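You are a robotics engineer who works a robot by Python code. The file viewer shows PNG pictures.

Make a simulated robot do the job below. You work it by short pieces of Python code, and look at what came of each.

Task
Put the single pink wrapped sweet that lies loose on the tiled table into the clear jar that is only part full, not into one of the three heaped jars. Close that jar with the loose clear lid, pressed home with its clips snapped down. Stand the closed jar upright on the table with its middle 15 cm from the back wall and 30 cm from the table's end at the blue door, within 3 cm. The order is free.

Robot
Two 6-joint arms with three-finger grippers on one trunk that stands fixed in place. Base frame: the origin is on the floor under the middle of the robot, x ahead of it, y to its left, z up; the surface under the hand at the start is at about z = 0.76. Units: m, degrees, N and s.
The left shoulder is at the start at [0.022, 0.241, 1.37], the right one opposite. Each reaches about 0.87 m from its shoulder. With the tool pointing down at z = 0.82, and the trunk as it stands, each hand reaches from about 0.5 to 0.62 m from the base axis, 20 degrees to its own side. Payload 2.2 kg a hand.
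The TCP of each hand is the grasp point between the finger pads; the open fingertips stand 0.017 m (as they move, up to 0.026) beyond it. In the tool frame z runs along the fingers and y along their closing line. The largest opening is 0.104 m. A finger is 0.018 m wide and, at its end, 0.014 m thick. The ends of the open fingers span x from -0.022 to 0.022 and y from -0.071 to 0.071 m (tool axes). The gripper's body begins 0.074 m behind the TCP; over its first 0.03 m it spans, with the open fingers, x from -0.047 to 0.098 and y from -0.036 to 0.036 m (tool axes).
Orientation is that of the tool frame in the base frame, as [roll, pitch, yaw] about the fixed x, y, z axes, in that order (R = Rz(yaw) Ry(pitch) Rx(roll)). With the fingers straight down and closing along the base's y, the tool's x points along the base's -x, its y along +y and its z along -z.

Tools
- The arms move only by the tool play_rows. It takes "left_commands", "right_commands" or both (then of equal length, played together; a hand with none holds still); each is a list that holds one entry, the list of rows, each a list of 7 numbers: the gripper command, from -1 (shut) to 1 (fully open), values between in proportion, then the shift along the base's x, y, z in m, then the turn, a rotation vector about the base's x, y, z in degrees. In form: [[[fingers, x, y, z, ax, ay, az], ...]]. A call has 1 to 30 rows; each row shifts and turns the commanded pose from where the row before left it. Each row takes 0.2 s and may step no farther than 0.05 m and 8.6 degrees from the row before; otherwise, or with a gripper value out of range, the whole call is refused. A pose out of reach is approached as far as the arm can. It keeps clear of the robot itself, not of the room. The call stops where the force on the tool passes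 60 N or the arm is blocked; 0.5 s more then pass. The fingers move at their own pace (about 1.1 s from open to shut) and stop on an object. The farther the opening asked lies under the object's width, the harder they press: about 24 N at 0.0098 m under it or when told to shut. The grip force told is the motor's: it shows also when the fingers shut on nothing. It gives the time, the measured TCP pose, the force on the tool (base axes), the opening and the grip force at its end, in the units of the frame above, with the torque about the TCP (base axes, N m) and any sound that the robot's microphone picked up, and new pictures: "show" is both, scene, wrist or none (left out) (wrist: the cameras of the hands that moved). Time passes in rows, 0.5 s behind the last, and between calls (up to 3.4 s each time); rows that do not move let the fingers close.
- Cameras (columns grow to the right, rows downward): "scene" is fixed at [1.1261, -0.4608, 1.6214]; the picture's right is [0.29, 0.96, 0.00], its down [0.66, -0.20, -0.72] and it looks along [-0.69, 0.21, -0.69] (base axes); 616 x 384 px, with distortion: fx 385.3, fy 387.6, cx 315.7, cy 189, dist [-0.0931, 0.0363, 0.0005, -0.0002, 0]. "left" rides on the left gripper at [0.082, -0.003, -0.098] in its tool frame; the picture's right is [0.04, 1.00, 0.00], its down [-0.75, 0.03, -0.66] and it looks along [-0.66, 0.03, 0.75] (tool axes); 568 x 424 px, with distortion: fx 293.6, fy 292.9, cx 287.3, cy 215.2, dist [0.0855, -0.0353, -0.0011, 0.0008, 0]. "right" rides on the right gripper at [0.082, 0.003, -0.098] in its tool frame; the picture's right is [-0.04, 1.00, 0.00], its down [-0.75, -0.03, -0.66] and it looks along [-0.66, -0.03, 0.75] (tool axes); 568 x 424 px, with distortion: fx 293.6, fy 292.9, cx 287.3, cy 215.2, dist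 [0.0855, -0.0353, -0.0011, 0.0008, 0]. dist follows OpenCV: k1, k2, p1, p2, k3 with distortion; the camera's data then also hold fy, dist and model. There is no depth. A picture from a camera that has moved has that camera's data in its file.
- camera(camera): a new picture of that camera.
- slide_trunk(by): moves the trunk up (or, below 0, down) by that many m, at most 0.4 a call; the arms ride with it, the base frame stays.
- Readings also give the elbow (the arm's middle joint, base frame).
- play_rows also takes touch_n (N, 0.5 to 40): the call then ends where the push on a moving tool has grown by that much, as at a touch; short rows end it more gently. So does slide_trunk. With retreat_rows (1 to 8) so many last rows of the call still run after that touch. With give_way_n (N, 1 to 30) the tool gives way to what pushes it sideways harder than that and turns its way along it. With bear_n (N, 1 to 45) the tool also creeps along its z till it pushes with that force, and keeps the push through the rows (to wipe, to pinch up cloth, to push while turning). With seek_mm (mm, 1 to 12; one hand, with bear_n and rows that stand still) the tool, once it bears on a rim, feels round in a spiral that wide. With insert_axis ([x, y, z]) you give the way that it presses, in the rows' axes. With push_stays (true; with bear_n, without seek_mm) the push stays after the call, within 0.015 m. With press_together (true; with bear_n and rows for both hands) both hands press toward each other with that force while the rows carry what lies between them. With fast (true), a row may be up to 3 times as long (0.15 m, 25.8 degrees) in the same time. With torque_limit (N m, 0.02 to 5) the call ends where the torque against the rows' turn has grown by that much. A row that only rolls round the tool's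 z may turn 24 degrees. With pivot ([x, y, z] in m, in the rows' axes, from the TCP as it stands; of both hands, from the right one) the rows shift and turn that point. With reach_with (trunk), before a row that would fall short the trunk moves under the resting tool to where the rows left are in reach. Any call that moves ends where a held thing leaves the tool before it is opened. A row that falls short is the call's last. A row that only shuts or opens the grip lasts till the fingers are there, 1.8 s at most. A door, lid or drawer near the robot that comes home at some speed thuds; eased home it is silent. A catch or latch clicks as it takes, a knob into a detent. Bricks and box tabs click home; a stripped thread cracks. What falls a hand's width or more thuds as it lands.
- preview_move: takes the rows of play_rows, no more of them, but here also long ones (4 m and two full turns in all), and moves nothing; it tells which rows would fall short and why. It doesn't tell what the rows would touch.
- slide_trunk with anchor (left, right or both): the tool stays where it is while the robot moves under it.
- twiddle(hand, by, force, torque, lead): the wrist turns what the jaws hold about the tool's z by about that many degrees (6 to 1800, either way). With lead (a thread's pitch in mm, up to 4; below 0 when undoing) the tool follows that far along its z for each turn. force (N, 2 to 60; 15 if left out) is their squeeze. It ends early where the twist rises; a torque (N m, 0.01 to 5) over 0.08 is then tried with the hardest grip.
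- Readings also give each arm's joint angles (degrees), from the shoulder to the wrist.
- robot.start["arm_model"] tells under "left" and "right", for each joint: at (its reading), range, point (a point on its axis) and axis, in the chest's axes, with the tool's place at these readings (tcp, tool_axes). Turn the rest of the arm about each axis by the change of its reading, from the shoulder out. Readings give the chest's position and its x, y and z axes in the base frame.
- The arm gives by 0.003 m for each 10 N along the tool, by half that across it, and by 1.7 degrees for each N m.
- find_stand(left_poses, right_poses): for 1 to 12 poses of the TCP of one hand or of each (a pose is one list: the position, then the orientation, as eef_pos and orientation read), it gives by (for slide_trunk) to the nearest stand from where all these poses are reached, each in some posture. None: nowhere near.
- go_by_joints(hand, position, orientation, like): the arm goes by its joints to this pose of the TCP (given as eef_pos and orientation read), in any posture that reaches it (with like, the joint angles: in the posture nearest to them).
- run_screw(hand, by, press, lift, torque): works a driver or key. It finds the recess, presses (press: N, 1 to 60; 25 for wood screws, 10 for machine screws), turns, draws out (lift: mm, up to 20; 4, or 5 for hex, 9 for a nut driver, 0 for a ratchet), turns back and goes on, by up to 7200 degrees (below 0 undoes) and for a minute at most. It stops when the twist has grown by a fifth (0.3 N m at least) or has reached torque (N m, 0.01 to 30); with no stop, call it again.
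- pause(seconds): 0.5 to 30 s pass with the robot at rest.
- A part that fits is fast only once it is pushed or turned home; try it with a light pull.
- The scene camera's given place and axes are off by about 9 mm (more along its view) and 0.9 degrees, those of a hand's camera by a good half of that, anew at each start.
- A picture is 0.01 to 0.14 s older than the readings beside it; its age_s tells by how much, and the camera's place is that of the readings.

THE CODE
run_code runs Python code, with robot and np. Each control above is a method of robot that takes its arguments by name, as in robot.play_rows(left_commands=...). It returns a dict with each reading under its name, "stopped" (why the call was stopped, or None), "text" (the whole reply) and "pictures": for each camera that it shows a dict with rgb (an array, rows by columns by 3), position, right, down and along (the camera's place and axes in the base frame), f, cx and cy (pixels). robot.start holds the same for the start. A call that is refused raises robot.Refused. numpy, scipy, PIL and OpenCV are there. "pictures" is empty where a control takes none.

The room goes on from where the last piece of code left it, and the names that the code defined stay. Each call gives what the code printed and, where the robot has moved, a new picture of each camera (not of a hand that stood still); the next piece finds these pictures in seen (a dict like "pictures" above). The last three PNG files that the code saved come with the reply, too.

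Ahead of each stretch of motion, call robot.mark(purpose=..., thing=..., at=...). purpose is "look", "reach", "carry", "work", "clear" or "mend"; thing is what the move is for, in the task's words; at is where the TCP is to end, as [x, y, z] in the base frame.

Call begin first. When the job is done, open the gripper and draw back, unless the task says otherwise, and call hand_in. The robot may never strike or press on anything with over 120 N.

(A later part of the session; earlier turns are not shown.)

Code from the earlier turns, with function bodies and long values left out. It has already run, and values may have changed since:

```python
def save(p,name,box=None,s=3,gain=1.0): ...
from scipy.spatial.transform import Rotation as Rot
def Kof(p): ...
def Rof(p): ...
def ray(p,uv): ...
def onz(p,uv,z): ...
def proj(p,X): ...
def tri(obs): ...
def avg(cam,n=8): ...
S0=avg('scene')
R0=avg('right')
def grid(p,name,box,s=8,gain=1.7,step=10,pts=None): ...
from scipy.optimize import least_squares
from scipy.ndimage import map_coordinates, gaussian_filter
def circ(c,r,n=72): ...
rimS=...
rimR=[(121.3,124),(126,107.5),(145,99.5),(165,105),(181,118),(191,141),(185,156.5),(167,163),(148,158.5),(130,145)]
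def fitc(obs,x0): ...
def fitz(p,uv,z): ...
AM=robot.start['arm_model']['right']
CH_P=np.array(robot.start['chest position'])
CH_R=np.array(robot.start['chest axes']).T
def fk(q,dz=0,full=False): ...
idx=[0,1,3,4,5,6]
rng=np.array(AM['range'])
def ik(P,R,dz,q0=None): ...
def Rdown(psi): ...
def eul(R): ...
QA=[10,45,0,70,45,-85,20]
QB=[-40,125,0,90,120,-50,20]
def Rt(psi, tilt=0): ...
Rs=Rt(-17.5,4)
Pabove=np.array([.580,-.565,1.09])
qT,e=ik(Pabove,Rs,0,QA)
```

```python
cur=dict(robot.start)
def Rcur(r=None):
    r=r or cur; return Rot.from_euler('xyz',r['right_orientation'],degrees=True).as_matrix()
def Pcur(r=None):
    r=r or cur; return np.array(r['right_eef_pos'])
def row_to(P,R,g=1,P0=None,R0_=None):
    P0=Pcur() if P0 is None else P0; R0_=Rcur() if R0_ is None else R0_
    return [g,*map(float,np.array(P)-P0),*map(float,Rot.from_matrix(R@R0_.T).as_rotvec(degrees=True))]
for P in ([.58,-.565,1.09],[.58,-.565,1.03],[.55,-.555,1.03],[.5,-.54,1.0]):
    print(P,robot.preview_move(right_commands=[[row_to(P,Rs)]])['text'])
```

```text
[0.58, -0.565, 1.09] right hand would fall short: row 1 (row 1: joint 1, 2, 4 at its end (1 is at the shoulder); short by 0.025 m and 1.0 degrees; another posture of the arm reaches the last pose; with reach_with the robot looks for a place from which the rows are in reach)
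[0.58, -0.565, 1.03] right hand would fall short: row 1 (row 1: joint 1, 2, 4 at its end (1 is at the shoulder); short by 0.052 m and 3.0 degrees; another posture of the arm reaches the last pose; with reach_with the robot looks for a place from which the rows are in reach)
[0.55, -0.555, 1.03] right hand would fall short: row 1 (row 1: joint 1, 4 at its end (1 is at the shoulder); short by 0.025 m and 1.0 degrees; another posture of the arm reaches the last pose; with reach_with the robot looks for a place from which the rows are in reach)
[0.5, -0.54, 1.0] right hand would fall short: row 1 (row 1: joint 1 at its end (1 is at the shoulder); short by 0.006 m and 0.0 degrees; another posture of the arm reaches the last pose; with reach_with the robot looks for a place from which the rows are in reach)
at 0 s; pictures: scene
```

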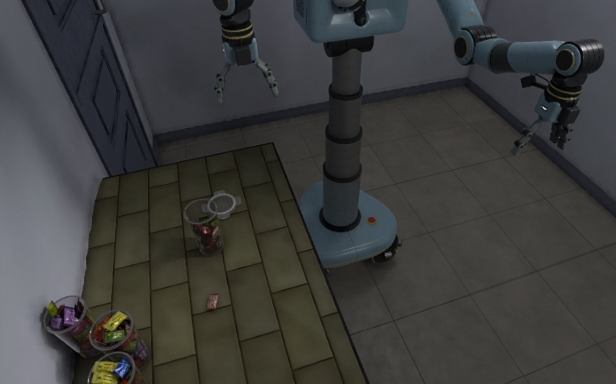

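```python
Pabove=np.array([.578,-.564,1.08])
qT,e=ik(Pabove,Rs,0,QA)
robot.mark(purpose='reach',thing='pink wrapped sweet',at=[.580,-.565,.786])
cur=robot.go_by_joints(hand='right',position=list(map(float,Pabove)),orientation=list(map(float,eul(Rs))),like=list(map(float,qT)))
print(cur['text'])
R1=avg('right'); S1=avg('scene'); st1=cur
```

```text
clock: 3.7
left_eef_pos: [0.6148, 0.2412, 1.0755]
left_orientation: [179.9, 0.0, -180.0]
left_ft_force: [0.5, -1.7, 0.2]
left_ft_torque: [0.0, -0.02, -0.01]
left_grip_width: 0.1042
left_gripper_force: 0.1
left_joint angles: [53.1, -0.1, 0.0, 61.9, -0.1, -114.5, 0.0]
left_elbow: [0.3125, 0.2415, 1.1847]
right_eef_pos: [0.5782, -0.5645, 1.0818]
right_orientation: [-179.8, 4.1, 162.7]
right_ft_force: [-0.1, 0.0, 0.2]
right_ft_torque: [0.03, -0.01, -0.01]
right_grip_width: 0.1038
right_gripper_force: 0.1
right_joint angles: [57.0, 32.8, 0.0, 45.5, 18.3, -101.5, -5.9]
right_elbow: [0.2779, -0.4291, 1.2339]
trunk travel left (down, up): [-0.562, 0.18]
chest position: [0.0031, 0.0005, 1.3693]
chest axes: [[1.0, 0.0, -0.0089], [0.0, 1.0, 0.0002], [0.0089, -0.0002, 1.0]]
at 4 s; pictures: scene, right
```

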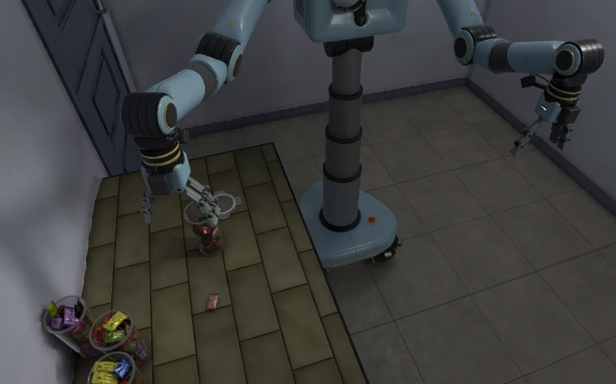

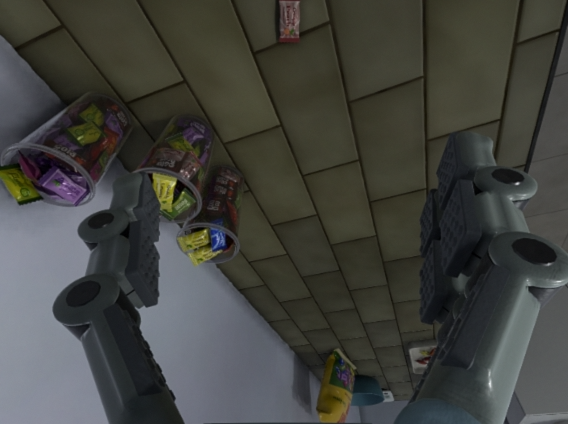

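```python
robot.mark(purpose='reach',thing='pink wrapped sweet',at=[.580,-.565,.786])
cur=robot.slide_trunk(by=-0.22)
print(cur['text'])
R2=avg('right'); S2=avg('scene'); st2=cur
grid(R2,'a.png',(200,40,380,200),s=6)
grid(S2,'b.png',(110,150,290,340),s=5)
```

```text
clock: 7.1
left_eef_pos: [0.6125, 0.2418, 0.8186]
left_orientation: [179.9, -3.3, -180.0]
left_ft_force: [1.0, -0.2, 0.8]
left_ft_torque: [0.01, 0.02, 0.0]
left_grip_width: 0.1042
left_gripper_force: 0.1
left_joint angles: [53.3, 0.0, 0.0, 63.6, 0.1, -115.2, 0.0]
left_elbow: [0.32, 0.2385, 0.939]
right_eef_pos: [0.5785, -0.5641, 0.8614]
right_orientation: [-179.9, 4.2, 162.7]
right_ft_force: [-0.6, 0.2, 0.0]
right_ft_torque: [-0.03, 0.02, 0.04]
right_grip_width: 0.1038
right_gripper_force: 0.1
right_joint angles: [55.8, 35.2, 0.0, 54.9, 22.9, -105.4, -3.3]
right_elbow: [0.2786, -0.4407, 0.9943]
trunk travel left (down, up): [-0.342, 0.4]
chest position: [0.0239, 0.0011, 1.1485]
chest axes: [[0.996, 0.0, -0.0891], [0.0, 1.0, 0.0002], [0.0891, -0.0002, 0.996]]
at 7 s; pictures: scene, right, left, a.png, b.png
```

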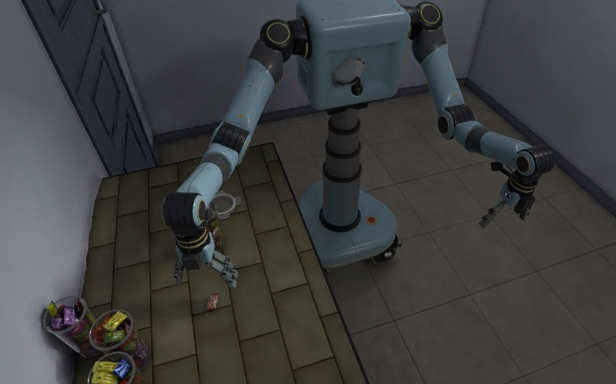

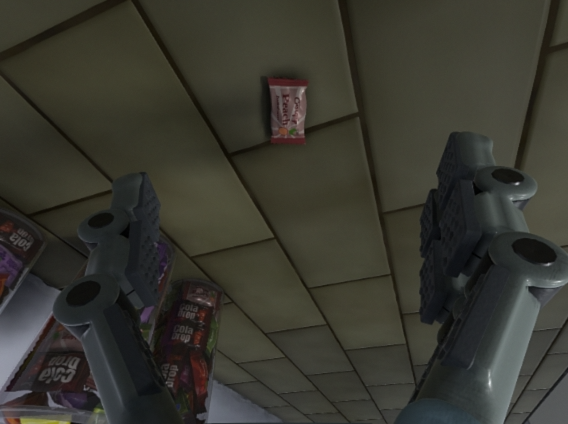

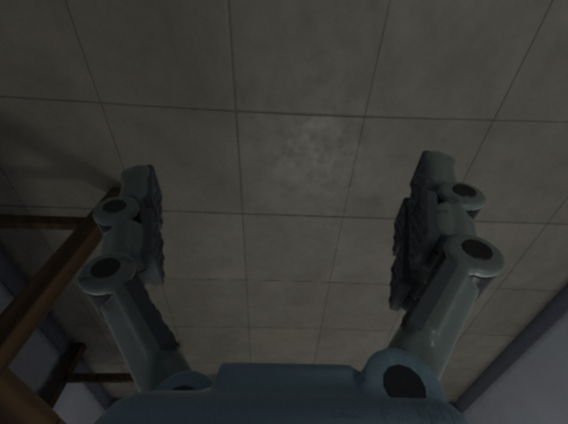

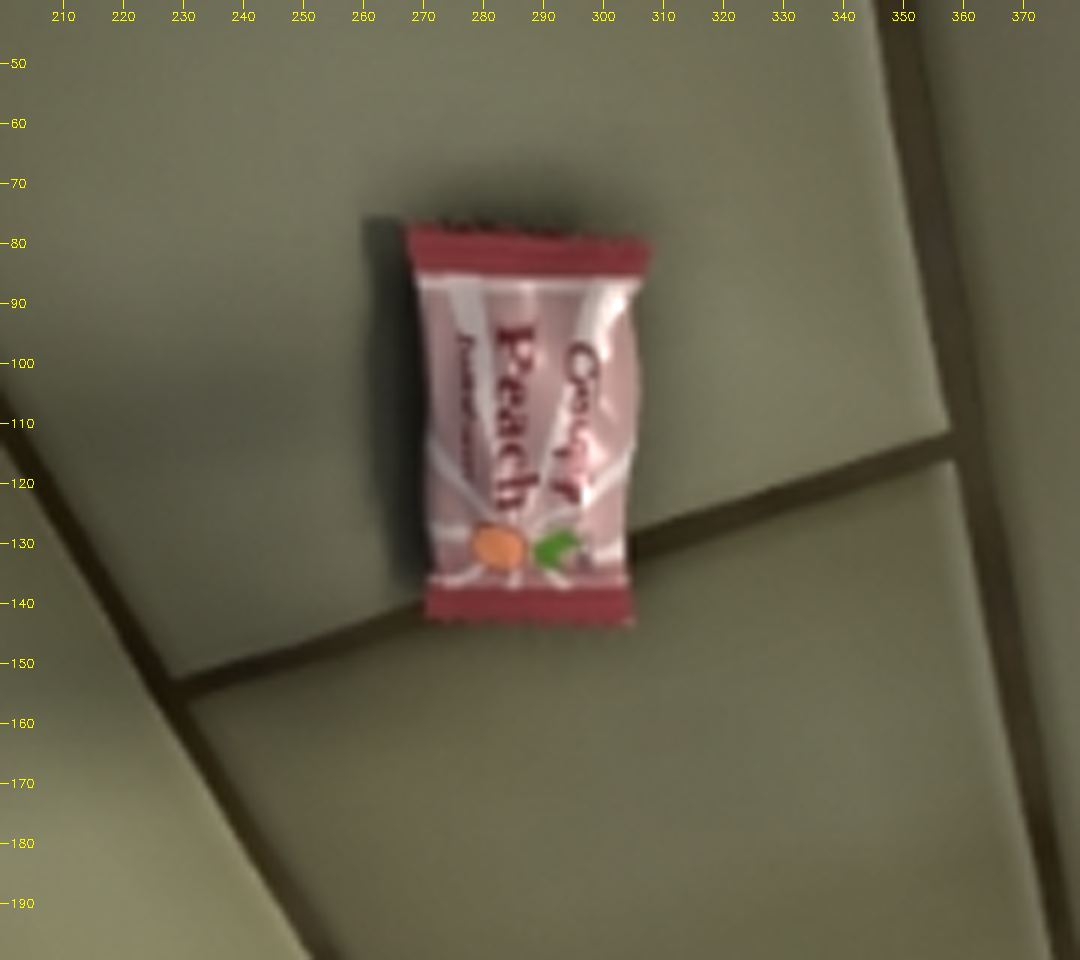

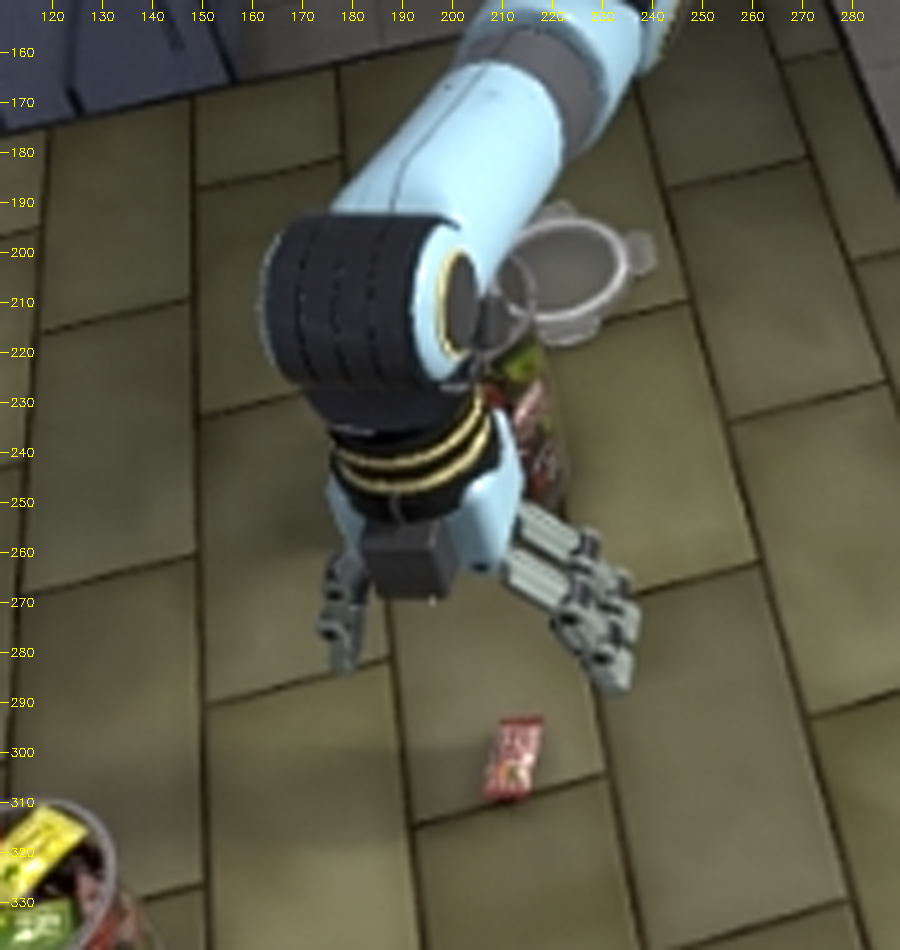

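```python
def corr(p,st,x):
    # x: mount shift (tool axes) and rotation (tool axes, rad)
    Rtool=Rcur(st) if st is not None else np.eye(3)
    q=dict(p); q['position']=np.array(p['position'])+Rtool@x[:3]
    U,_,Vt=np.linalg.svd(Rof(p)); Rc=Rot.from_rotvec(Rtool@x[3:6]).as_matrix()@(U@Vt)
    q['right'],q['down'],q['along']=Rc.T; return q
# table: z,x0,y0,yaw,w,L
T0=np.array([0.758,0.5,-0.52,0,0.1,0.1])
def t2w(T,a,b):
    c,s=np.cos(T[3]),np.sin(T[3]); a=np.array(a)*T[5];b=np.array(b)*T[4]
    return np.c_[T[1]+c*a-s*b,T[2]+s*a+c*b,np.full(len(a),T[0])]
samples=[]
for k in range(-3,3):
    for a in np.arange(-4.9,7,0.1):
        if abs(a-round(a))>0.05: samples.append((a,k,0))
for k in range(-3,2):   # column between k and k+1
    for j in range(-4,8):
        if (j+k)%2==0:
            for b in np.arange(0.15,0.9,0.1): samples.append((j,k+b,1))
samples=np.array(samples)
def detect(p,T,half=5,mask=None):
    g=gaussian_filter(p['rgb'].astype(float).mean(2),0.7); H,W=g.shape; rgb=p['rgb'].astype(float)
    X=t2w(T,samples[:,0],samples[:,1]); X2=t2w(T,samples[:,0]+0.01*(samples[:,2]==0),samples[:,1]+0.01*(samples[:,2]==1))
    c=(X-p['position'])@Rof(p); ok=(c[:,2]>0.03)&(np.hypot(c[:,0],c[:,1])<1.25*c[:,2])
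    u=proj(p,X);u2=proj(p,X2);out=[]
    for i in np.where(ok)[0]:
        wpx=0.004*p['f']/c[i,2]; h=half+wpx
        if not(h+1<u[i,0]<W-h-2 and h+1<u[i,1]<H-h-2): continue
        t=u2[i]-u[i];t/=np.linalg.norm(t);n=np.array([-t[1],t[0]])
        s=np.arange(-h,h+.01,.25);pp=u[i]+s[:,None]*n
        e=[rgb[int(q[1]),int(q[0])] for q in (pp[0],pp[-1])]
        if any(q[2]>0.88*q[1] or abs(q[0]/max(q[1],1)-1)>0.15 for q in e): continue
        v=map_coordinates(g,[pp[:,1],pp[:,0]],order=1)
        base=min(v[0],v[-1]); m=v.min()
        if m>0.8*base or max(v[0],v[-1])>1.4*base: continue
        w=np.clip((base+m)/2+0.15*(base-m)-v,0,None); s0=(w*s).sum()/w.sum()
        if np.sqrt((w*(s-s0)**2).sum()/w.sum())>0.4*wpx+0.8: continue
        out.append((i,*(u[i]+s0*n),*n))
    return np.array(out)
def calib(views,x=None,iters=3,extra=None):
    x=np.r_[np.zeros(12),T0] if x is None else x.copy()
    for it in range(iters):
        cams=[corr(p,st,x[:6] if st is not None else x[6:12]) for p,st in views]
        D=[detect(c,x[12:],half=5 if it==0 else 3) for c in cams]
        def f(x,split=False):
            r=[]
            for (p,st),d in zip(views,D):
                if len(d)==0: r.append(np.zeros(1)); continue
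                c=corr(p,st,x[:6] if st is not None else x[6:12]); i=d[:,0].astype(int)
                u=proj(c,t2w(x[12:],samples[i,0],samples[i,1])); r.append(((u-d[:,1:3])*d[:,3:5]).sum(1))
            if split: return r
            r=[a/0.5*np.sqrt(30/max(len(a),30)) for a in r]
            r+=[x[:3]/0.003,x[3:6]/0.005,x[6:9]/0.006,x[9:12]/0.01]
            if extra: r.append(extra(x))
            return np.concatenate(r)
        s=least_squares(f,x,x_scale=0.003,loss='soft_l1',f_scale=1.0);x=s.x
    print([(len(a),round(np.std(a),2)) for a in f(x,True)])
    print('sd',np.sqrt(np.diag(np.linalg.inv(s.jac.T@s.jac))))
    return x
st0=robot.start
views=[(S0,None),(R0,st0),(R1,st1),(R2,st2)]
XC=calib(views);print(XC[:6],XC[6:12],XC[12:])
c2=corr(R2,st2,XC[:6])
cs=[(267,76.5),(308.3,80),(305,143.7),(270.3,142.3)]
print(onz(c2,cs,XC[12]+0.005),onz(c2,cs,XC[12]+0.005).mean(0),onz(R2,cs,0.765).mean(0))
def tool2w(st,X): return np.array(X)@Rcur(st).T+Pcur(st)
tips=[(x,y,0.017) for x,y in [(.009,-.052),(-.009,-.052),(.022,.052),(.004,.052),(-.004,.052),(-.022,.052)]]
pts=proj(c2,tool2w(st2,tips));print(pts,proj(R2,tool2w(st2,tips)))
grid(R0,'a.png',(70,150,190,320),s=6,pts=pts,gain=2.2);grid(R0,'b.png',(400,115,540,330),s=5,pts=pts,gain=2.2)
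```

```text
[(469, np.float64(0.26)), (463, np.float64(0.36)), (315, np.float64(0.34)), (228, np.float64(0.34))]
sd [0.0034 0.0026 0.003  0.0008 0.0009 0.0033 0.0037 0.005  0.0039 0.0047
 0.0034 0.0034 0.0031 0.0029 0.0032 0.0033 0.0002 0.0002]
[-0.008   0.0054  0.0013  0.0107 -0.0051  0.0001] [ 0.0008  0.0027  0.0008 -0.0122  0.0001 -0.012 ] [ 0.768   0.5056 -0.5182  0.0017  0.0981  0.1   ]
[[ 0.562  -0.5668  0.773 ]
 [ 0.5719 -0.5447  0.773 ]
 [ 0.6116 -0.5589  0.773 ]
 [ 0.6026 -0.5813  0.773 ]] [ 0.587  -0.5629  0.773 ] [ 0.5812 -0.5648  0.765 ]
[[157.9299 159.8409]
 [170.741  192.7632]
 [404.9398 123.2072]
 [395.2605 162.8819]
 [391.5959 178.1334]
 [384.4609 208.2894]] [[173.7427 175.8538]
 [184.5635 206.1576]
 [409.4121 141.1564]
 [399.9386 177.3054]
 [396.3168 191.3352]
 [389.2052 219.2923]]
at 7 s; pictures: a.png, b.png
```

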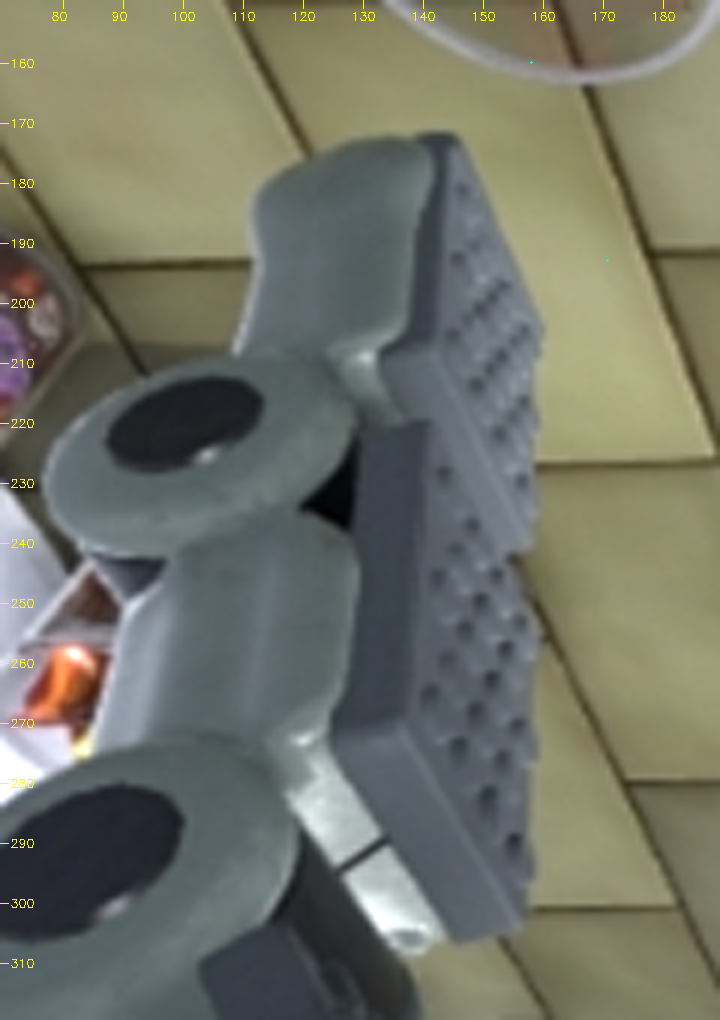

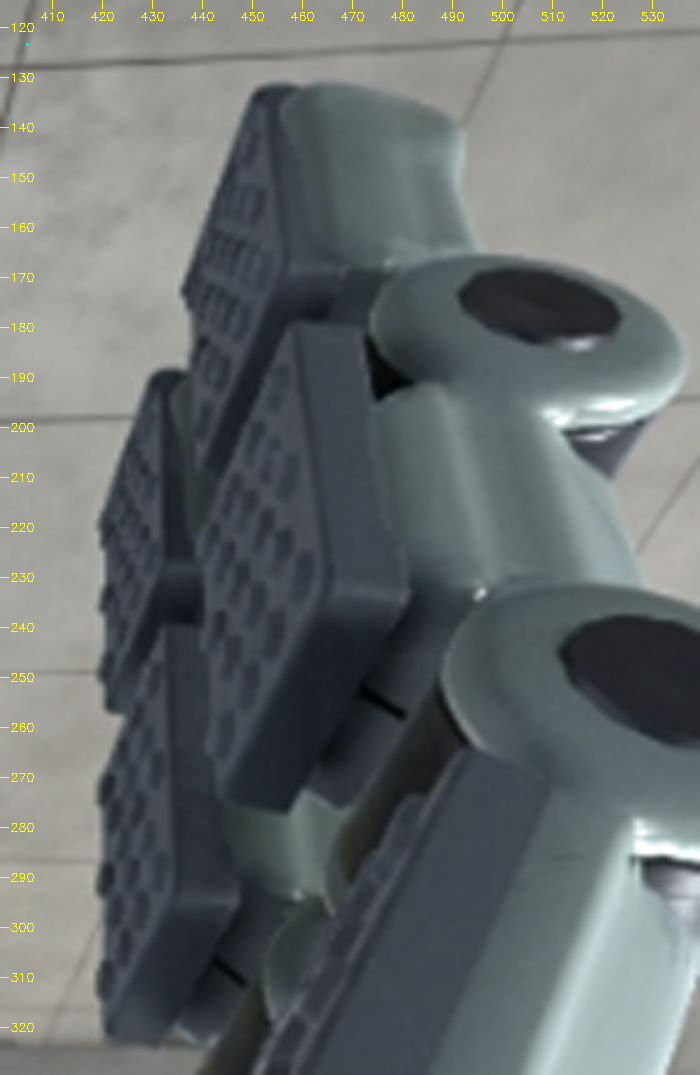

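```python
tipobs=np.array([(145.3,171.5),(160.3,205),(451,132),(435.7,174),(430,189),(419.3,220)])
def calib(views,x=None,iters=2,ztab=None,wt=1.0):
    n=len(views)
    x0=np.r_[np.zeros(12),T0,0.06,np.zeros(6*n)]
    if x is not None: x0[:18]=x[:18]
    x=x0
    def cam(x,k):
        p,st=views[k]
        if st is None: return corr(p,None,x[6:12])
        e=x[19+6*k:25+6*k]; c=corr(p,st,x[:6])
        sh=e[:3]+np.cross(e[3:],c['position']-Pcur(st))
        return corr(c,None,np.r_[sh,e[3:]])
    for it in range(iters):
        D=[detect(cam(x,k),x[12:18],half=5 if it==0 else 3) for k in range(n)]
        def f(x,split=False):
            r=[]
            for k,d in enumerate(D):
                if len(d)==0: r.append(np.zeros(1)); continue
                i=d[:,0].astype(int)
                u=proj(cam(x,k),t2w(x[12:18],samples[i,0],samples[i,1])); r.append(((u-d[:,1:3])*d[:,3:5]).sum(1))
            h=x[18]
            tp=[(a,b,0.017) for a,b in [(.009,-h),(-.009,-h),(.022,h),(.004,h),(-.004,h),(-.022,h)]]
            rt=(proj(corr(R0,st0,x[:6]),tool2w(st0,tp))-tipobs).ravel()
            if split: return r+[rt]
            r=[a/0.5*np.sqrt(30/max(len(a),30)) for a in r]
            r+=[x[:3]/0.006,x[3:6]/0.006,x[6:9]/0.008,x[9:12]/0.01,wt*rt/2,x[19:]/np.tile([.0004]*3+[.002]*3,n)]
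            r.append([(x[12]-(ztab or 0.76))/(0.0007 if ztab else 0.004)])
            return np.concatenate(r)
        s=least_squares(f,x,x_scale=0.003,loss='soft_l1',f_scale=1.5);x=s.x
    print([(len(a),round(float(np.std(a)),2)) for a in f(x,True)]); print(f(x,True)[-1])
    print('sd',np.sqrt(np.diag(np.linalg.inv(s.jac.T@s.jac)))[:19])
    print('mount',x[:6],'scene',x[6:12],'table',x[12:18],'h',x[18])
    return x,[cam(x,k) for k in range(n)]
XC,C=calib(views,XC)
print(onz(C[3],cs,XC[12]+0.005),onz(C[3],cs,XC[12]+0.005).mean(0))
print(fitc([(C[0],rimS),(C[1],rimR)],[0.42,-0.56,0.89,0.04]))
```

```text
[(470, 0.27), (470, 0.29), (315, 0.29), (228, 0.3), (12, 0.38)]
[ 0.2217  0.0883 -0.4261 -0.3827 -0.4549  0.8482  0.0817 -0.4877  0.2122
  0.0435  0.1041 -0.4174]
sd [0.0015 0.0005 0.0021 0.0017 0.0016 0.0028 0.0034 0.0043 0.0039 0.0045
 0.0036 0.0031 0.0022 0.0016 0.0007 0.0028 0.0002 0.0002 0.0013]
mount [-0.005  -0.0019  0.0082  0.0104 -0.0047 -0.0004] scene [-0.0046 -0.0019 -0.006  -0.0136 -0.0007 -0.0113] table [ 0.761   0.5011 -0.5246  0.0023  0.098   0.0999] h 0.06077370458113514
[[ 0.5575 -0.573   0.766 ]
 [ 0.5673 -0.5509  0.766 ]
 [ 0.607  -0.5651  0.766 ]
 [ 0.598  -0.5874  0.766 ]] [ 0.5824 -0.5691  0.766 ]
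(array([ 0.4039, -0.5498,  0.9069,  0.0414]), np.float64(0.0006483754414756227))
at 7 s; pictures: none, as the robot has not moved
```

```python
def G(w): return float(np.clip(2*w/0.104-1,-1,1))
def show(r):
    print('t',r['clock'],'stopped:',r['stopped'])
    for l in r['text'].split('\n'):
        if not l.startswith(('left_','clock','chest axes','trunk travel')): print('  ',l)
def rows_line(P,R,g,n,P0=None,R0_=None,ease=True):
    r=np.array(row_to(P,R,g,P0,R0_)[1:]); s=np.linspace(0,1,n+1)
    if ease: s=0.5*s+0.5*(3*s**2-2*s**3)
    return [[g,*map(float,r*d)] for d in np.diff(s)]
def play(rows,**k):
    global cur
    cur=robot.play_rows(right_commands=[rows],**k); show(cur); return cur
Rs=Rt(-20.5,2)
SW=np.array([0.5824,-0.5691,0.766])
Pg=SW-Rs[:,2]*0.021
rows=rows_line(Pg+[0,0,0.013],Rs,G(0.046),5)
print(robot.preview_move(right_commands=[rows+[[G(.046),0,0,-0.018,0,0,0]]])['text'])
robot.mark(purpose='reach',thing='pink wrapped sweet',at=list(map(float,Pg)))
play(rows)
R3=avg('right');st3=cur
```

```text
every row is in reach
t 8.6 stopped: None
   right_eef_pos: [0.5798, -0.5696, 0.799]
   right_orientation: [-179.9, 1.9, 159.4]
   right_ft_force: [-0.1, 0.0, -0.8]
   right_ft_torque: [0.01, 0.01, 0.01]
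   right_grip_width: 0.0454
   right_gripper_force: 0.0
   right_joint angles: [56.9, 32.9, 0.0, 42.4, 19.9, -96.5, -3.3]
   right_elbow: [0.2886, -0.4244, 0.9942]
   right joints allow a turn about the tool's z of: [170.0, -160.0]
   chest position: [0.0239, 0.0011, 1.1484]
at 9 s; pictures: scene, right
```

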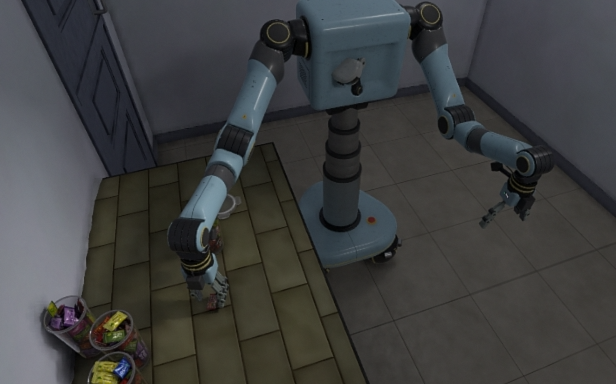

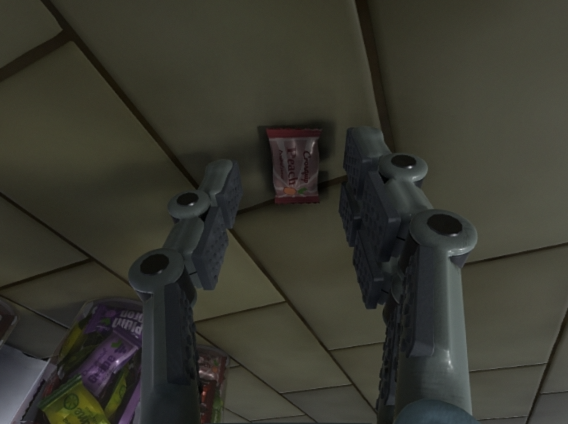

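```python
views.append((R3,st3))
XC,C=calib(views,XC)
grid(R3,'a.png',(180,110,400,290),s=6,gain=2.5)
def camtool():
    c=corr(R0,st0,XC[:6]); Rr=Rcur(st0); q=dict(c); q['position']=Rr.T@(c['position']-Pcur(st0))
    for k in ('right','down','along'): q[k]=Rr.T@c[k]
    return q
def onx(uv,x):
    c=camtool(); d=ray(c,uv); o=c['position']; return o+d*((np.array(x)-o[0])/d[:,0])[:,None]
print(onx([(233,160),(243,191),(349,128),(343,167),(342,181),(338,209)],[.009,-.009,.022,.004,-.004,-.022]))
print(onz(C[4],[(266,127.5),(321.5,129),(319.5,203),(275,204)],XC[12]+0.005))
```

```text
[(470, 0.27), (469, 0.28), (315, 0.3), (226, 0.3), (98, 0.26), (12, 0.29)]
[ 0.2974 -0.0892 -0.2817 -0.3321 -0.2595  0.5548  0.1307 -0.4862  0.2122
  0.1409  0.0189 -0.1581]
sd [0.0014 0.0005 0.0021 0.0013 0.0013 0.0027 0.0033 0.0043 0.0038 0.0045
 0.0036 0.003  0.0021 0.0015 0.0007 0.0028 0.0002 0.0002 0.0012]
mount [-0.0054 -0.002   0.0089  0.0103 -0.0049 -0.001 ] scene [-0.0044 -0.0014 -0.0062 -0.0136 -0.0012 -0.0104] table [ 0.7607  0.502  -0.5246  0.0032  0.098   0.0998] h 0.06035135204306455
[[ 0.009  -0.025   0.0248]
 [-0.009  -0.0233  0.0262]
 [ 0.022   0.0243  0.0248]
 [ 0.004   0.0235  0.0246]
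 [-0.004   0.0238  0.0253]
 [-0.022   0.0235  0.0264]]
[[ 0.5587 -0.5727  0.7657]
 [ 0.5686 -0.5508  0.7657]
 [ 0.6086 -0.5651  0.7657]
 [ 0.6001 -0.5874  0.7657]]
at 9 s; pictures: a.png
```

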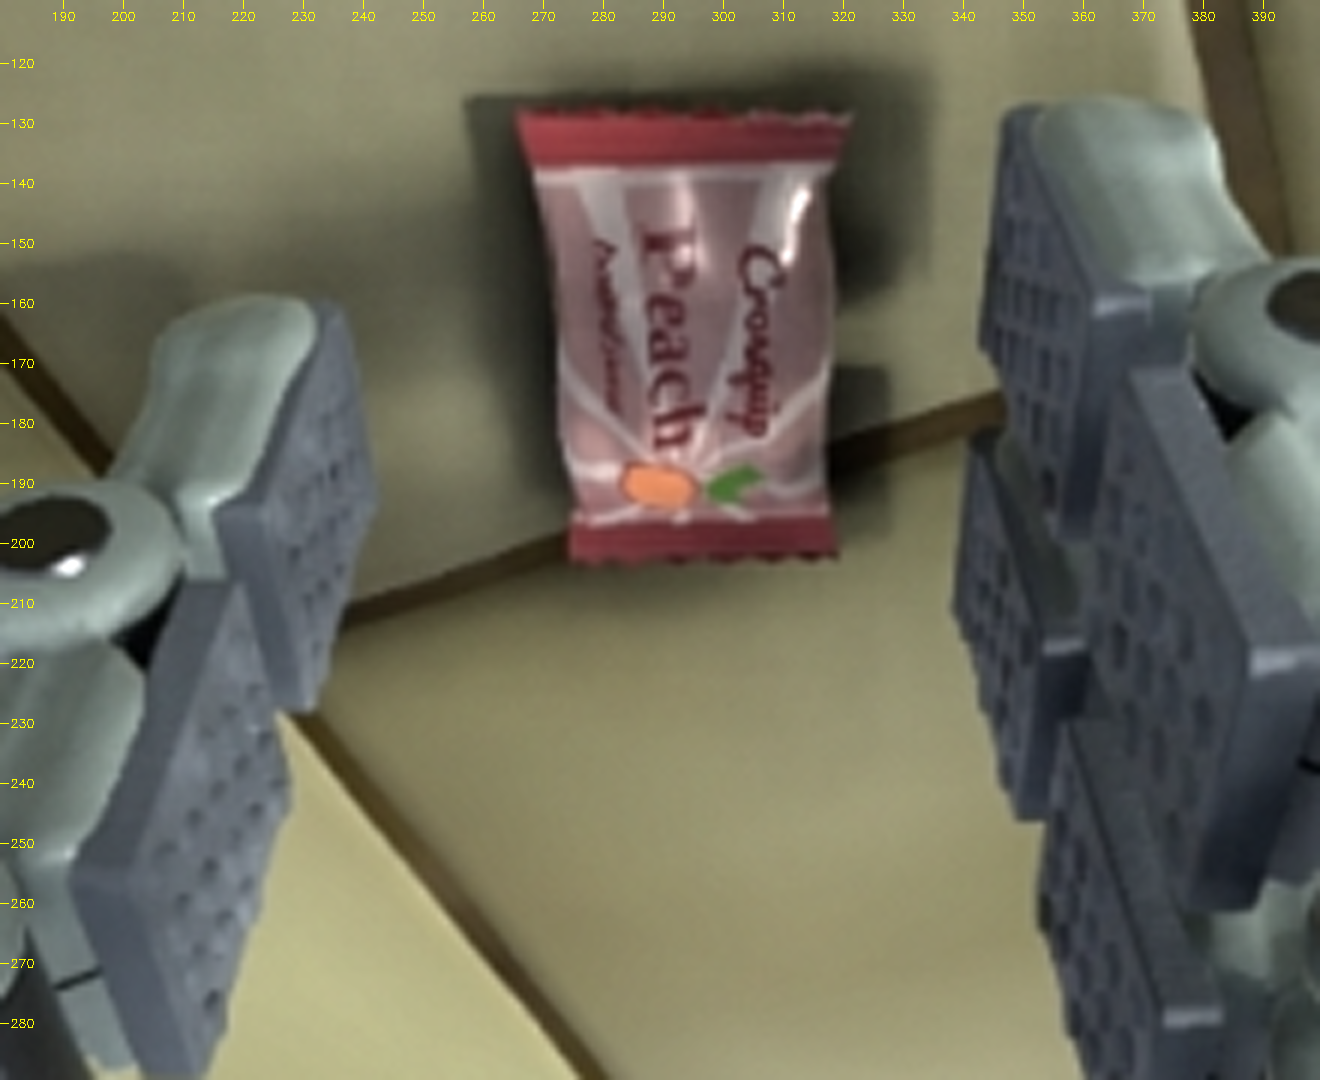

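```python
g=G(0.046)
robot.mark(purpose='reach',thing='pink wrapped sweet',at=[.583,-.569,.787])
play([[g,0.002,0.0006,-0.005,0,0,0],[g,0.001,0.0003,-0.003,0,0,0],[g,0,0,-0.002,0,0,0]]+[[g,0,0,-0.001,0,0,0]]*4,touch_n=2.5)
```

```text
t 10.8 stopped: stopped in row 7 (right hand): the force on the tool changed by as much as was asked; the commanded pose now lies on the row's line, as far along as the tool got
   right_eef_pos: [0.5846, -0.5678, 0.7868]
   right_orientation: [-180.0, 1.8, 159.5]
   right_ft_force: [-1.0, -0.2, 1.9]
   right_ft_torque: [0.06, 0.04, 0.03]
   right_grip_width: 0.0454
   right_gripper_force: 0.5
   right_joint angles: [58.0, 32.1, 0.0, 38.4, 19.0, -93.7, -4.1]
   right_elbow: [0.2951, -0.4248, 0.9986]
   right joints allow a turn about the tool's z of: [170.0, -160.0]
   chest position: [0.0238, 0.0013, 1.1484]
   stopped in row 7 (right hand): the force on the tool changed by as much as was asked; the commanded pose now lies on the row's line, as far along as the tool got
at 11 s; pictures: scene, right
```

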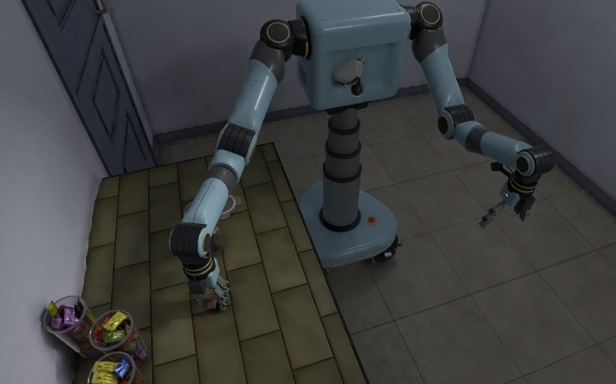

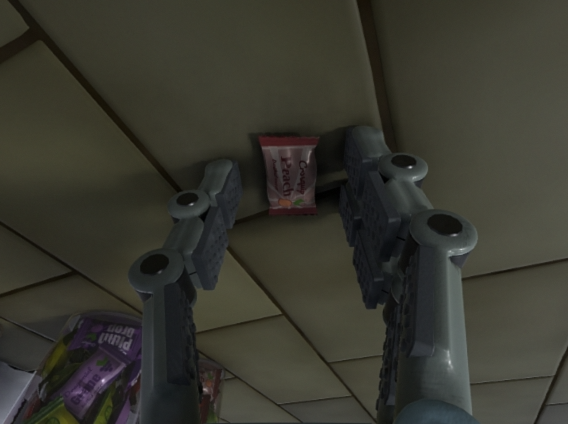

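```python
g=G(0.014)
robot.mark(purpose='reach',thing='pink wrapped sweet',at=[.584,-.568,.788])
play([[g,0,0,0.0015,0,0,0],[g,0,0,0,0,0,0],[g,0,0,0,0,0,0]])
```

```text
t 11.4 stopped: None
   right_eef_pos: [0.5837, -0.5681, 0.7879]
   right_orientation: [-180.0, 1.8, 159.5]
   right_ft_force: [-0.7, 0.0, -0.6]
   right_mean force: [-0.36, 0.11, 0.22]
   right_ft_torque: [-0.01, 0.01, 0.04]
   right_grip_width: 0.0247
   right_gripper_force: 23.4
   right_joint angles: [57.7, 32.2, 0.0, 39.1, 19.1, -94.2, -3.9]
   right_elbow: [0.2918, -0.4252, 0.9943]
   right joints allow a turn about the tool's z of: [170.0, -160.0]
   chest position: [0.024, 0.0011, 1.1484]
at 11 s; pictures: scene, right
```

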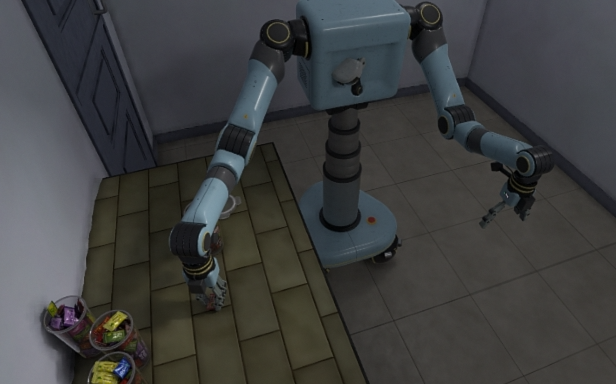

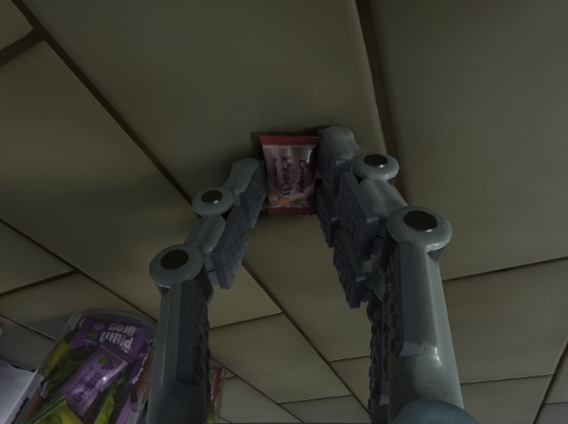

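```python
robot.mark(purpose='carry',thing='pink wrapped sweet',at=[.404,-.550,.91])
cur=robot.slide_trunk(by=0.26); show(cur)
R4=avg('right',4);st4=cur
if cur['right_grip_width']>0.02 and cur['right_eef_pos'][2]>1.0:
    rows=rows_line([.404,-.550,.975],Rdown(-28),g,7)
    pv=robot.preview_move(right_commands=[rows])['text'];print(pv)
    if 'every row' in pv:
        play(rows)
        R5=avg('right');st5=cur;S5=avg('scene')
        grid(R5,'a.png',(170,40,410,280),s=4,gain=2)
```

```text
t 15.4 stopped: None
   right_eef_pos: [0.5848, -0.5682, 1.0473]
   right_orientation: [180.0, 1.7, 159.4]
   right_ft_force: [-0.1, 0.4, 0.1]
   right_ft_torque: [-0.01, 0.01, -0.02]
   right_grip_width: 0.0247
   right_gripper_force: 23.4
   right_joint angles: [64.7, 29.8, 0.0, 18.9, 12.6, -84.7, -7.5]
   right_elbow: [0.3047, -0.4117, 1.3101]
   chest position: [0.0015, -0.0002, 1.41]
every row is in reach
t 17.3 stopped: None
   right_eef_pos: [0.4028, -0.5502, 0.9765]
   right_orientation: [-180.0, 0.2, 152.1]
   right_ft_force: [0.5, -0.2, 1.0]
   right_ft_torque: [0.01, 0.03, 0.0]
   right_grip_width: 0.0247
   right_gripper_force: 23.9
   right_joint angles: [9.5, 47.8, 0.0, 82.3, 46.9, -93.9, 22.2]
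   right_elbow: [0.0873, -0.497, 1.1866]
   right joints allow a turn about the tool's z of: [150.0, -190.0]
   chest position: [0.0013, -0.0001, 1.4102]
at 17 s; pictures: scene, right, left, a.png
```

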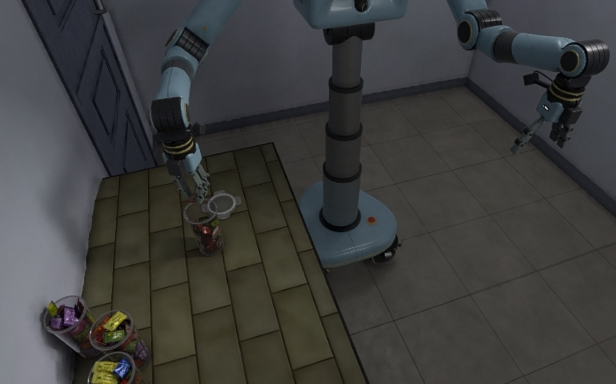

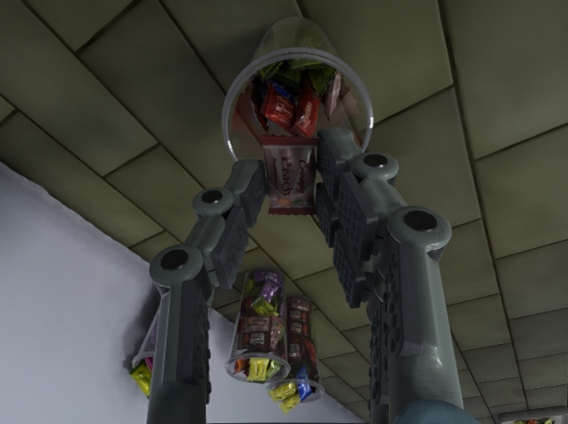

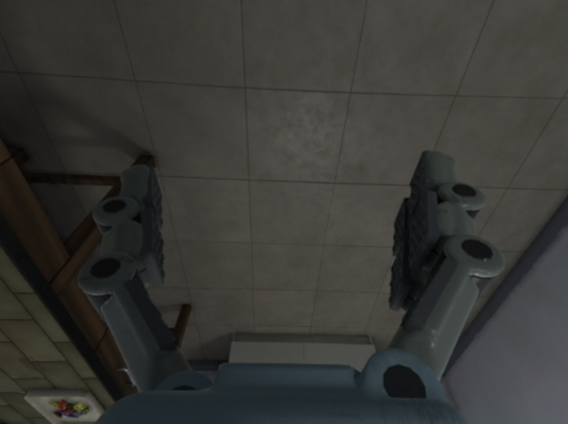

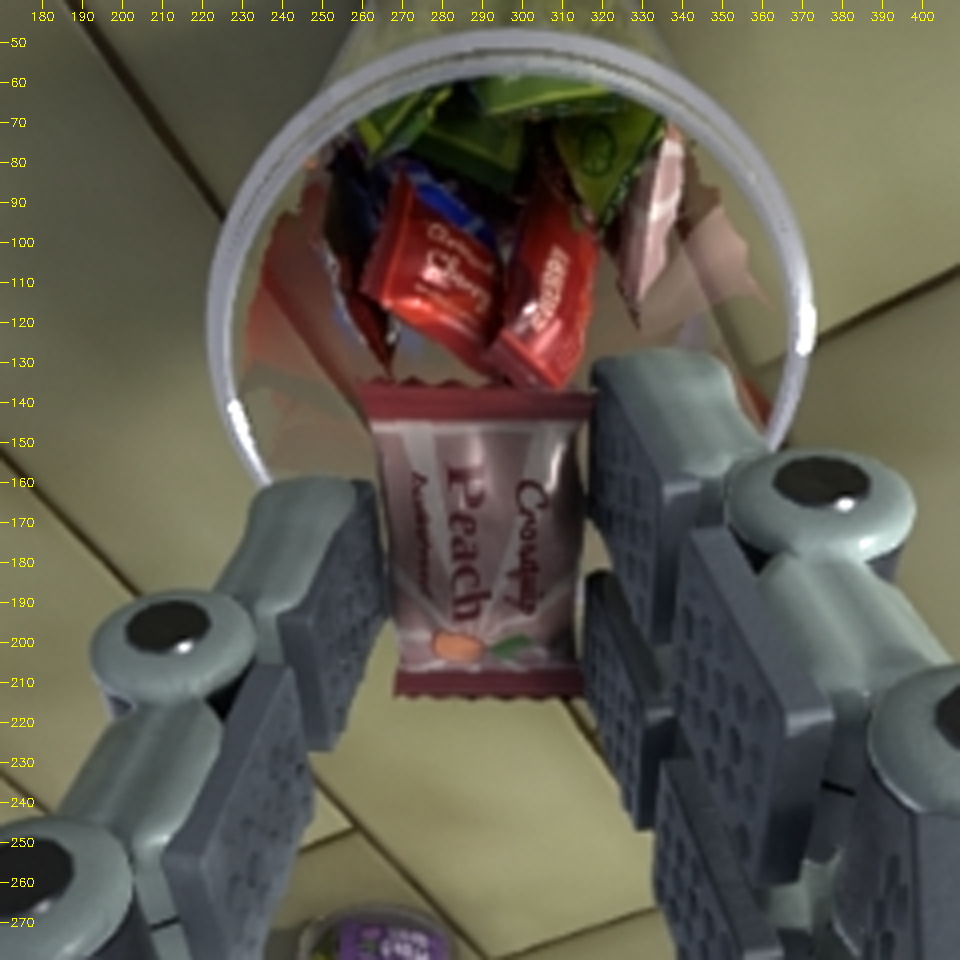

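```python
views+= [(R4,st4),(R5,st5)]
XC,C=calib(views,XC,ztab=0.7605)
rim5=[(235.5,160),(228.5,143),(224,122),(227,98),(240,75),(262,59),(297,51.5),(330,58.5),(352,76),(366,97),(371,120),(368,138),(363,151)]
print(fitc([(C[0],rimS),(C[1],rimR),(C[6],rim5)],[0.42,-0.56,0.89,0.04]))
print(fitc([(C[1],rimR),(C[6],rim5)],[0.42,-0.56,0.89,0.04]))
print('outer',np.linalg.norm(np.diff(onz(C[6],[(221.3,121),(374,120)],0.906),axis=0)),'inner',np.linalg.norm(np.diff(onz(C[6],[(227,122),(367,121)],0.906),axis=0)))
print('knuckles',onx([(211,196),(192,203),(375,160),(398,166),(350,134),(358,152),(232,168),(223,187),(173,259),(425,220)],[.011,.009,.024,.022,.021,.021,.008,.008,.012,.025]))
print('contents',tri([(C[1],(172,139.5)),(C[6],(309,137))]),tri([(C[1],(150,125)),(C[6],(267,133))]),tri([(C[1],(147,115)),(C[6],(261,111))]),tri([(C[1],(191,132)),(C[6],(328,118))]))
grid(S5,'a.png',(160,140,260,270),s=8,gain=1.8)
```

```text
[(470, 0.27), (471, 0.28), (315, 0.31), (226, 0.3), (98, 0.26), (267, 0.27), (215, 0.37), (12, 0.24)]
[ 0.2234 -0.0722 -0.2564 -0.2024 -0.2757  0.1168  0.1041 -0.6964  0.1861
  0.007   0.0008 -0.1584]
sd [0.0007 0.0004 0.0008 0.0011 0.001  0.0023 0.0029 0.0042 0.0035 0.0045
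 0.0035 0.0025 0.0007 0.0007 0.0005 0.0022 0.0001 0.0002 0.0006]
mount [-0.0058 -0.0019  0.0093  0.0104 -0.0048  0.0002] scene [-0.0035 -0.0019 -0.0059 -0.0138 -0.0012 -0.0115] table [ 0.7604  0.5024 -0.5247  0.0021  0.0981  0.0999] h 0.06011591763474218
(array([ 0.4051, -0.5493,  0.9065,  0.0413]), np.float64(0.0007111999633624411))
(array([ 0.4048, -0.5487,  0.9071,  0.0411]), np.float64(0.00046270881809329346))
outer 0.08472296057195174 inner 0.07791883484151624
knuckles [[ 0.011  -0.0282 -0.0035]
 [ 0.009  -0.0353 -0.0048]
 [ 0.024   0.0283 -0.0037]
 [ 0.022   0.0357 -0.0046]
 [ 0.021   0.0242  0.0213]
 [ 0.021   0.025   0.0071]
 [ 0.008  -0.0247  0.0199]
 [ 0.008  -0.0261  0.0061]
 [ 0.012  -0.0324 -0.0337]
 [ 0.025   0.0338 -0.0339]]
contents (array([ 0.4321, -0.5519,  0.8642]), [np.float64(0.0012383368988045304), np.float64(0.0012383368988044487)]) (array([ 0.4163, -0.5802,  0.8542]), [np.float64(0.00021591315740904528), np.float64(0.0002159131574088972)]) (array([ 0.3942, -0.569 ,  0.874 ]), [np.float64(0.00017911556153036676), np.float64(0.00017911556153033057)]) (array([ 0.4435, -0.5386,  0.8207]), [np.float64(0.0002765978585138976), np.float64(0.0002765978585140024)])
at 17 s; pictures: a.png
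```

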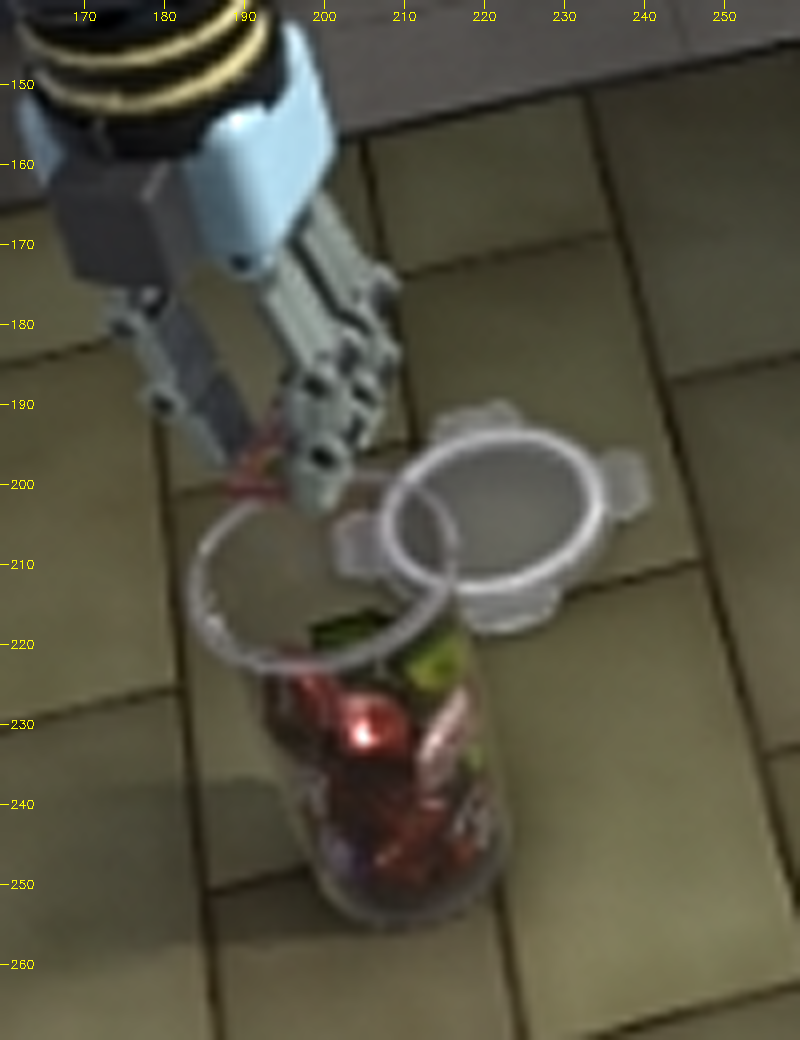

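```python
JAR=np.array([0.4049,-0.5489,0.907])
Rj=Rdown(-28); Pd=np.r_[JAR[:2],0.9165]-0.0025*Rj[:,1]
robot.mark(purpose='carry',thing='pink wrapped sweet',at=list(map(float,Pd)))
play(rows_line(Pd,Rj,g,6,P0=np.array([0.4033,-0.5502,0.976])))
R6=avg('right',4);st6=cur
if np.linalg.norm(Pcur()-Pd)<0.003 and np.linalg.norm(cur['right_ft_force'])<2.5:
    g=G(0.033)
    robot.mark(purpose='clear',thing='pink wrapped sweet',at=list(map(float,Pd)))
    play([[g,0,0,0,0,0,0]])
    R7=avg('right');st7=cur
```

```text
t 18.8 stopped: None
   right_eef_pos: [0.4032, -0.5515, 0.9162]
   right_orientation: [-179.9, 0.2, 151.7]
   right_ft_force: [0.1, -0.9, -0.3]
   right_ft_torque: [-0.01, 0.0, -0.02]
   right_grip_width: 0.0247
   right_gripper_force: 24.1
   right_joint angles: [10.5, 42.0, 0.0, 73.4, 41.1, -87.7, 17.3]
   right_elbow: [0.0948, -0.4695, 1.1639]
   right joints allow a turn about the tool's z of: [150.0, -190.0]
   chest position: [0.0012, -0.0002, 1.4102]
t 19.5 stopped: None
   right_eef_pos: [0.4031, -0.5514, 0.9161]
   right_orientation: [-179.9, 0.1, 151.7]
   right_ft_force: [-0.3, 0.0, -0.4]
   right_mean force: [0.1, 0.19, 0.22]
   right_ft_torque: [0.02, 0.02, -0.01]
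   right_grip_width: 0.0328
   right_gripper_force: 0.0
   right_joint angles: [10.4, 42.0, 0.0, 73.5, 41.1, -87.7, 17.3]
   right_elbow: [0.0948, -0.4695, 1.1639]
   right joints allow a turn about the tool's z of: [150.0, -190.0]
   chest position: [0.0013, -0.0001, 1.4102]
at 20 s; pictures: scene, right
```

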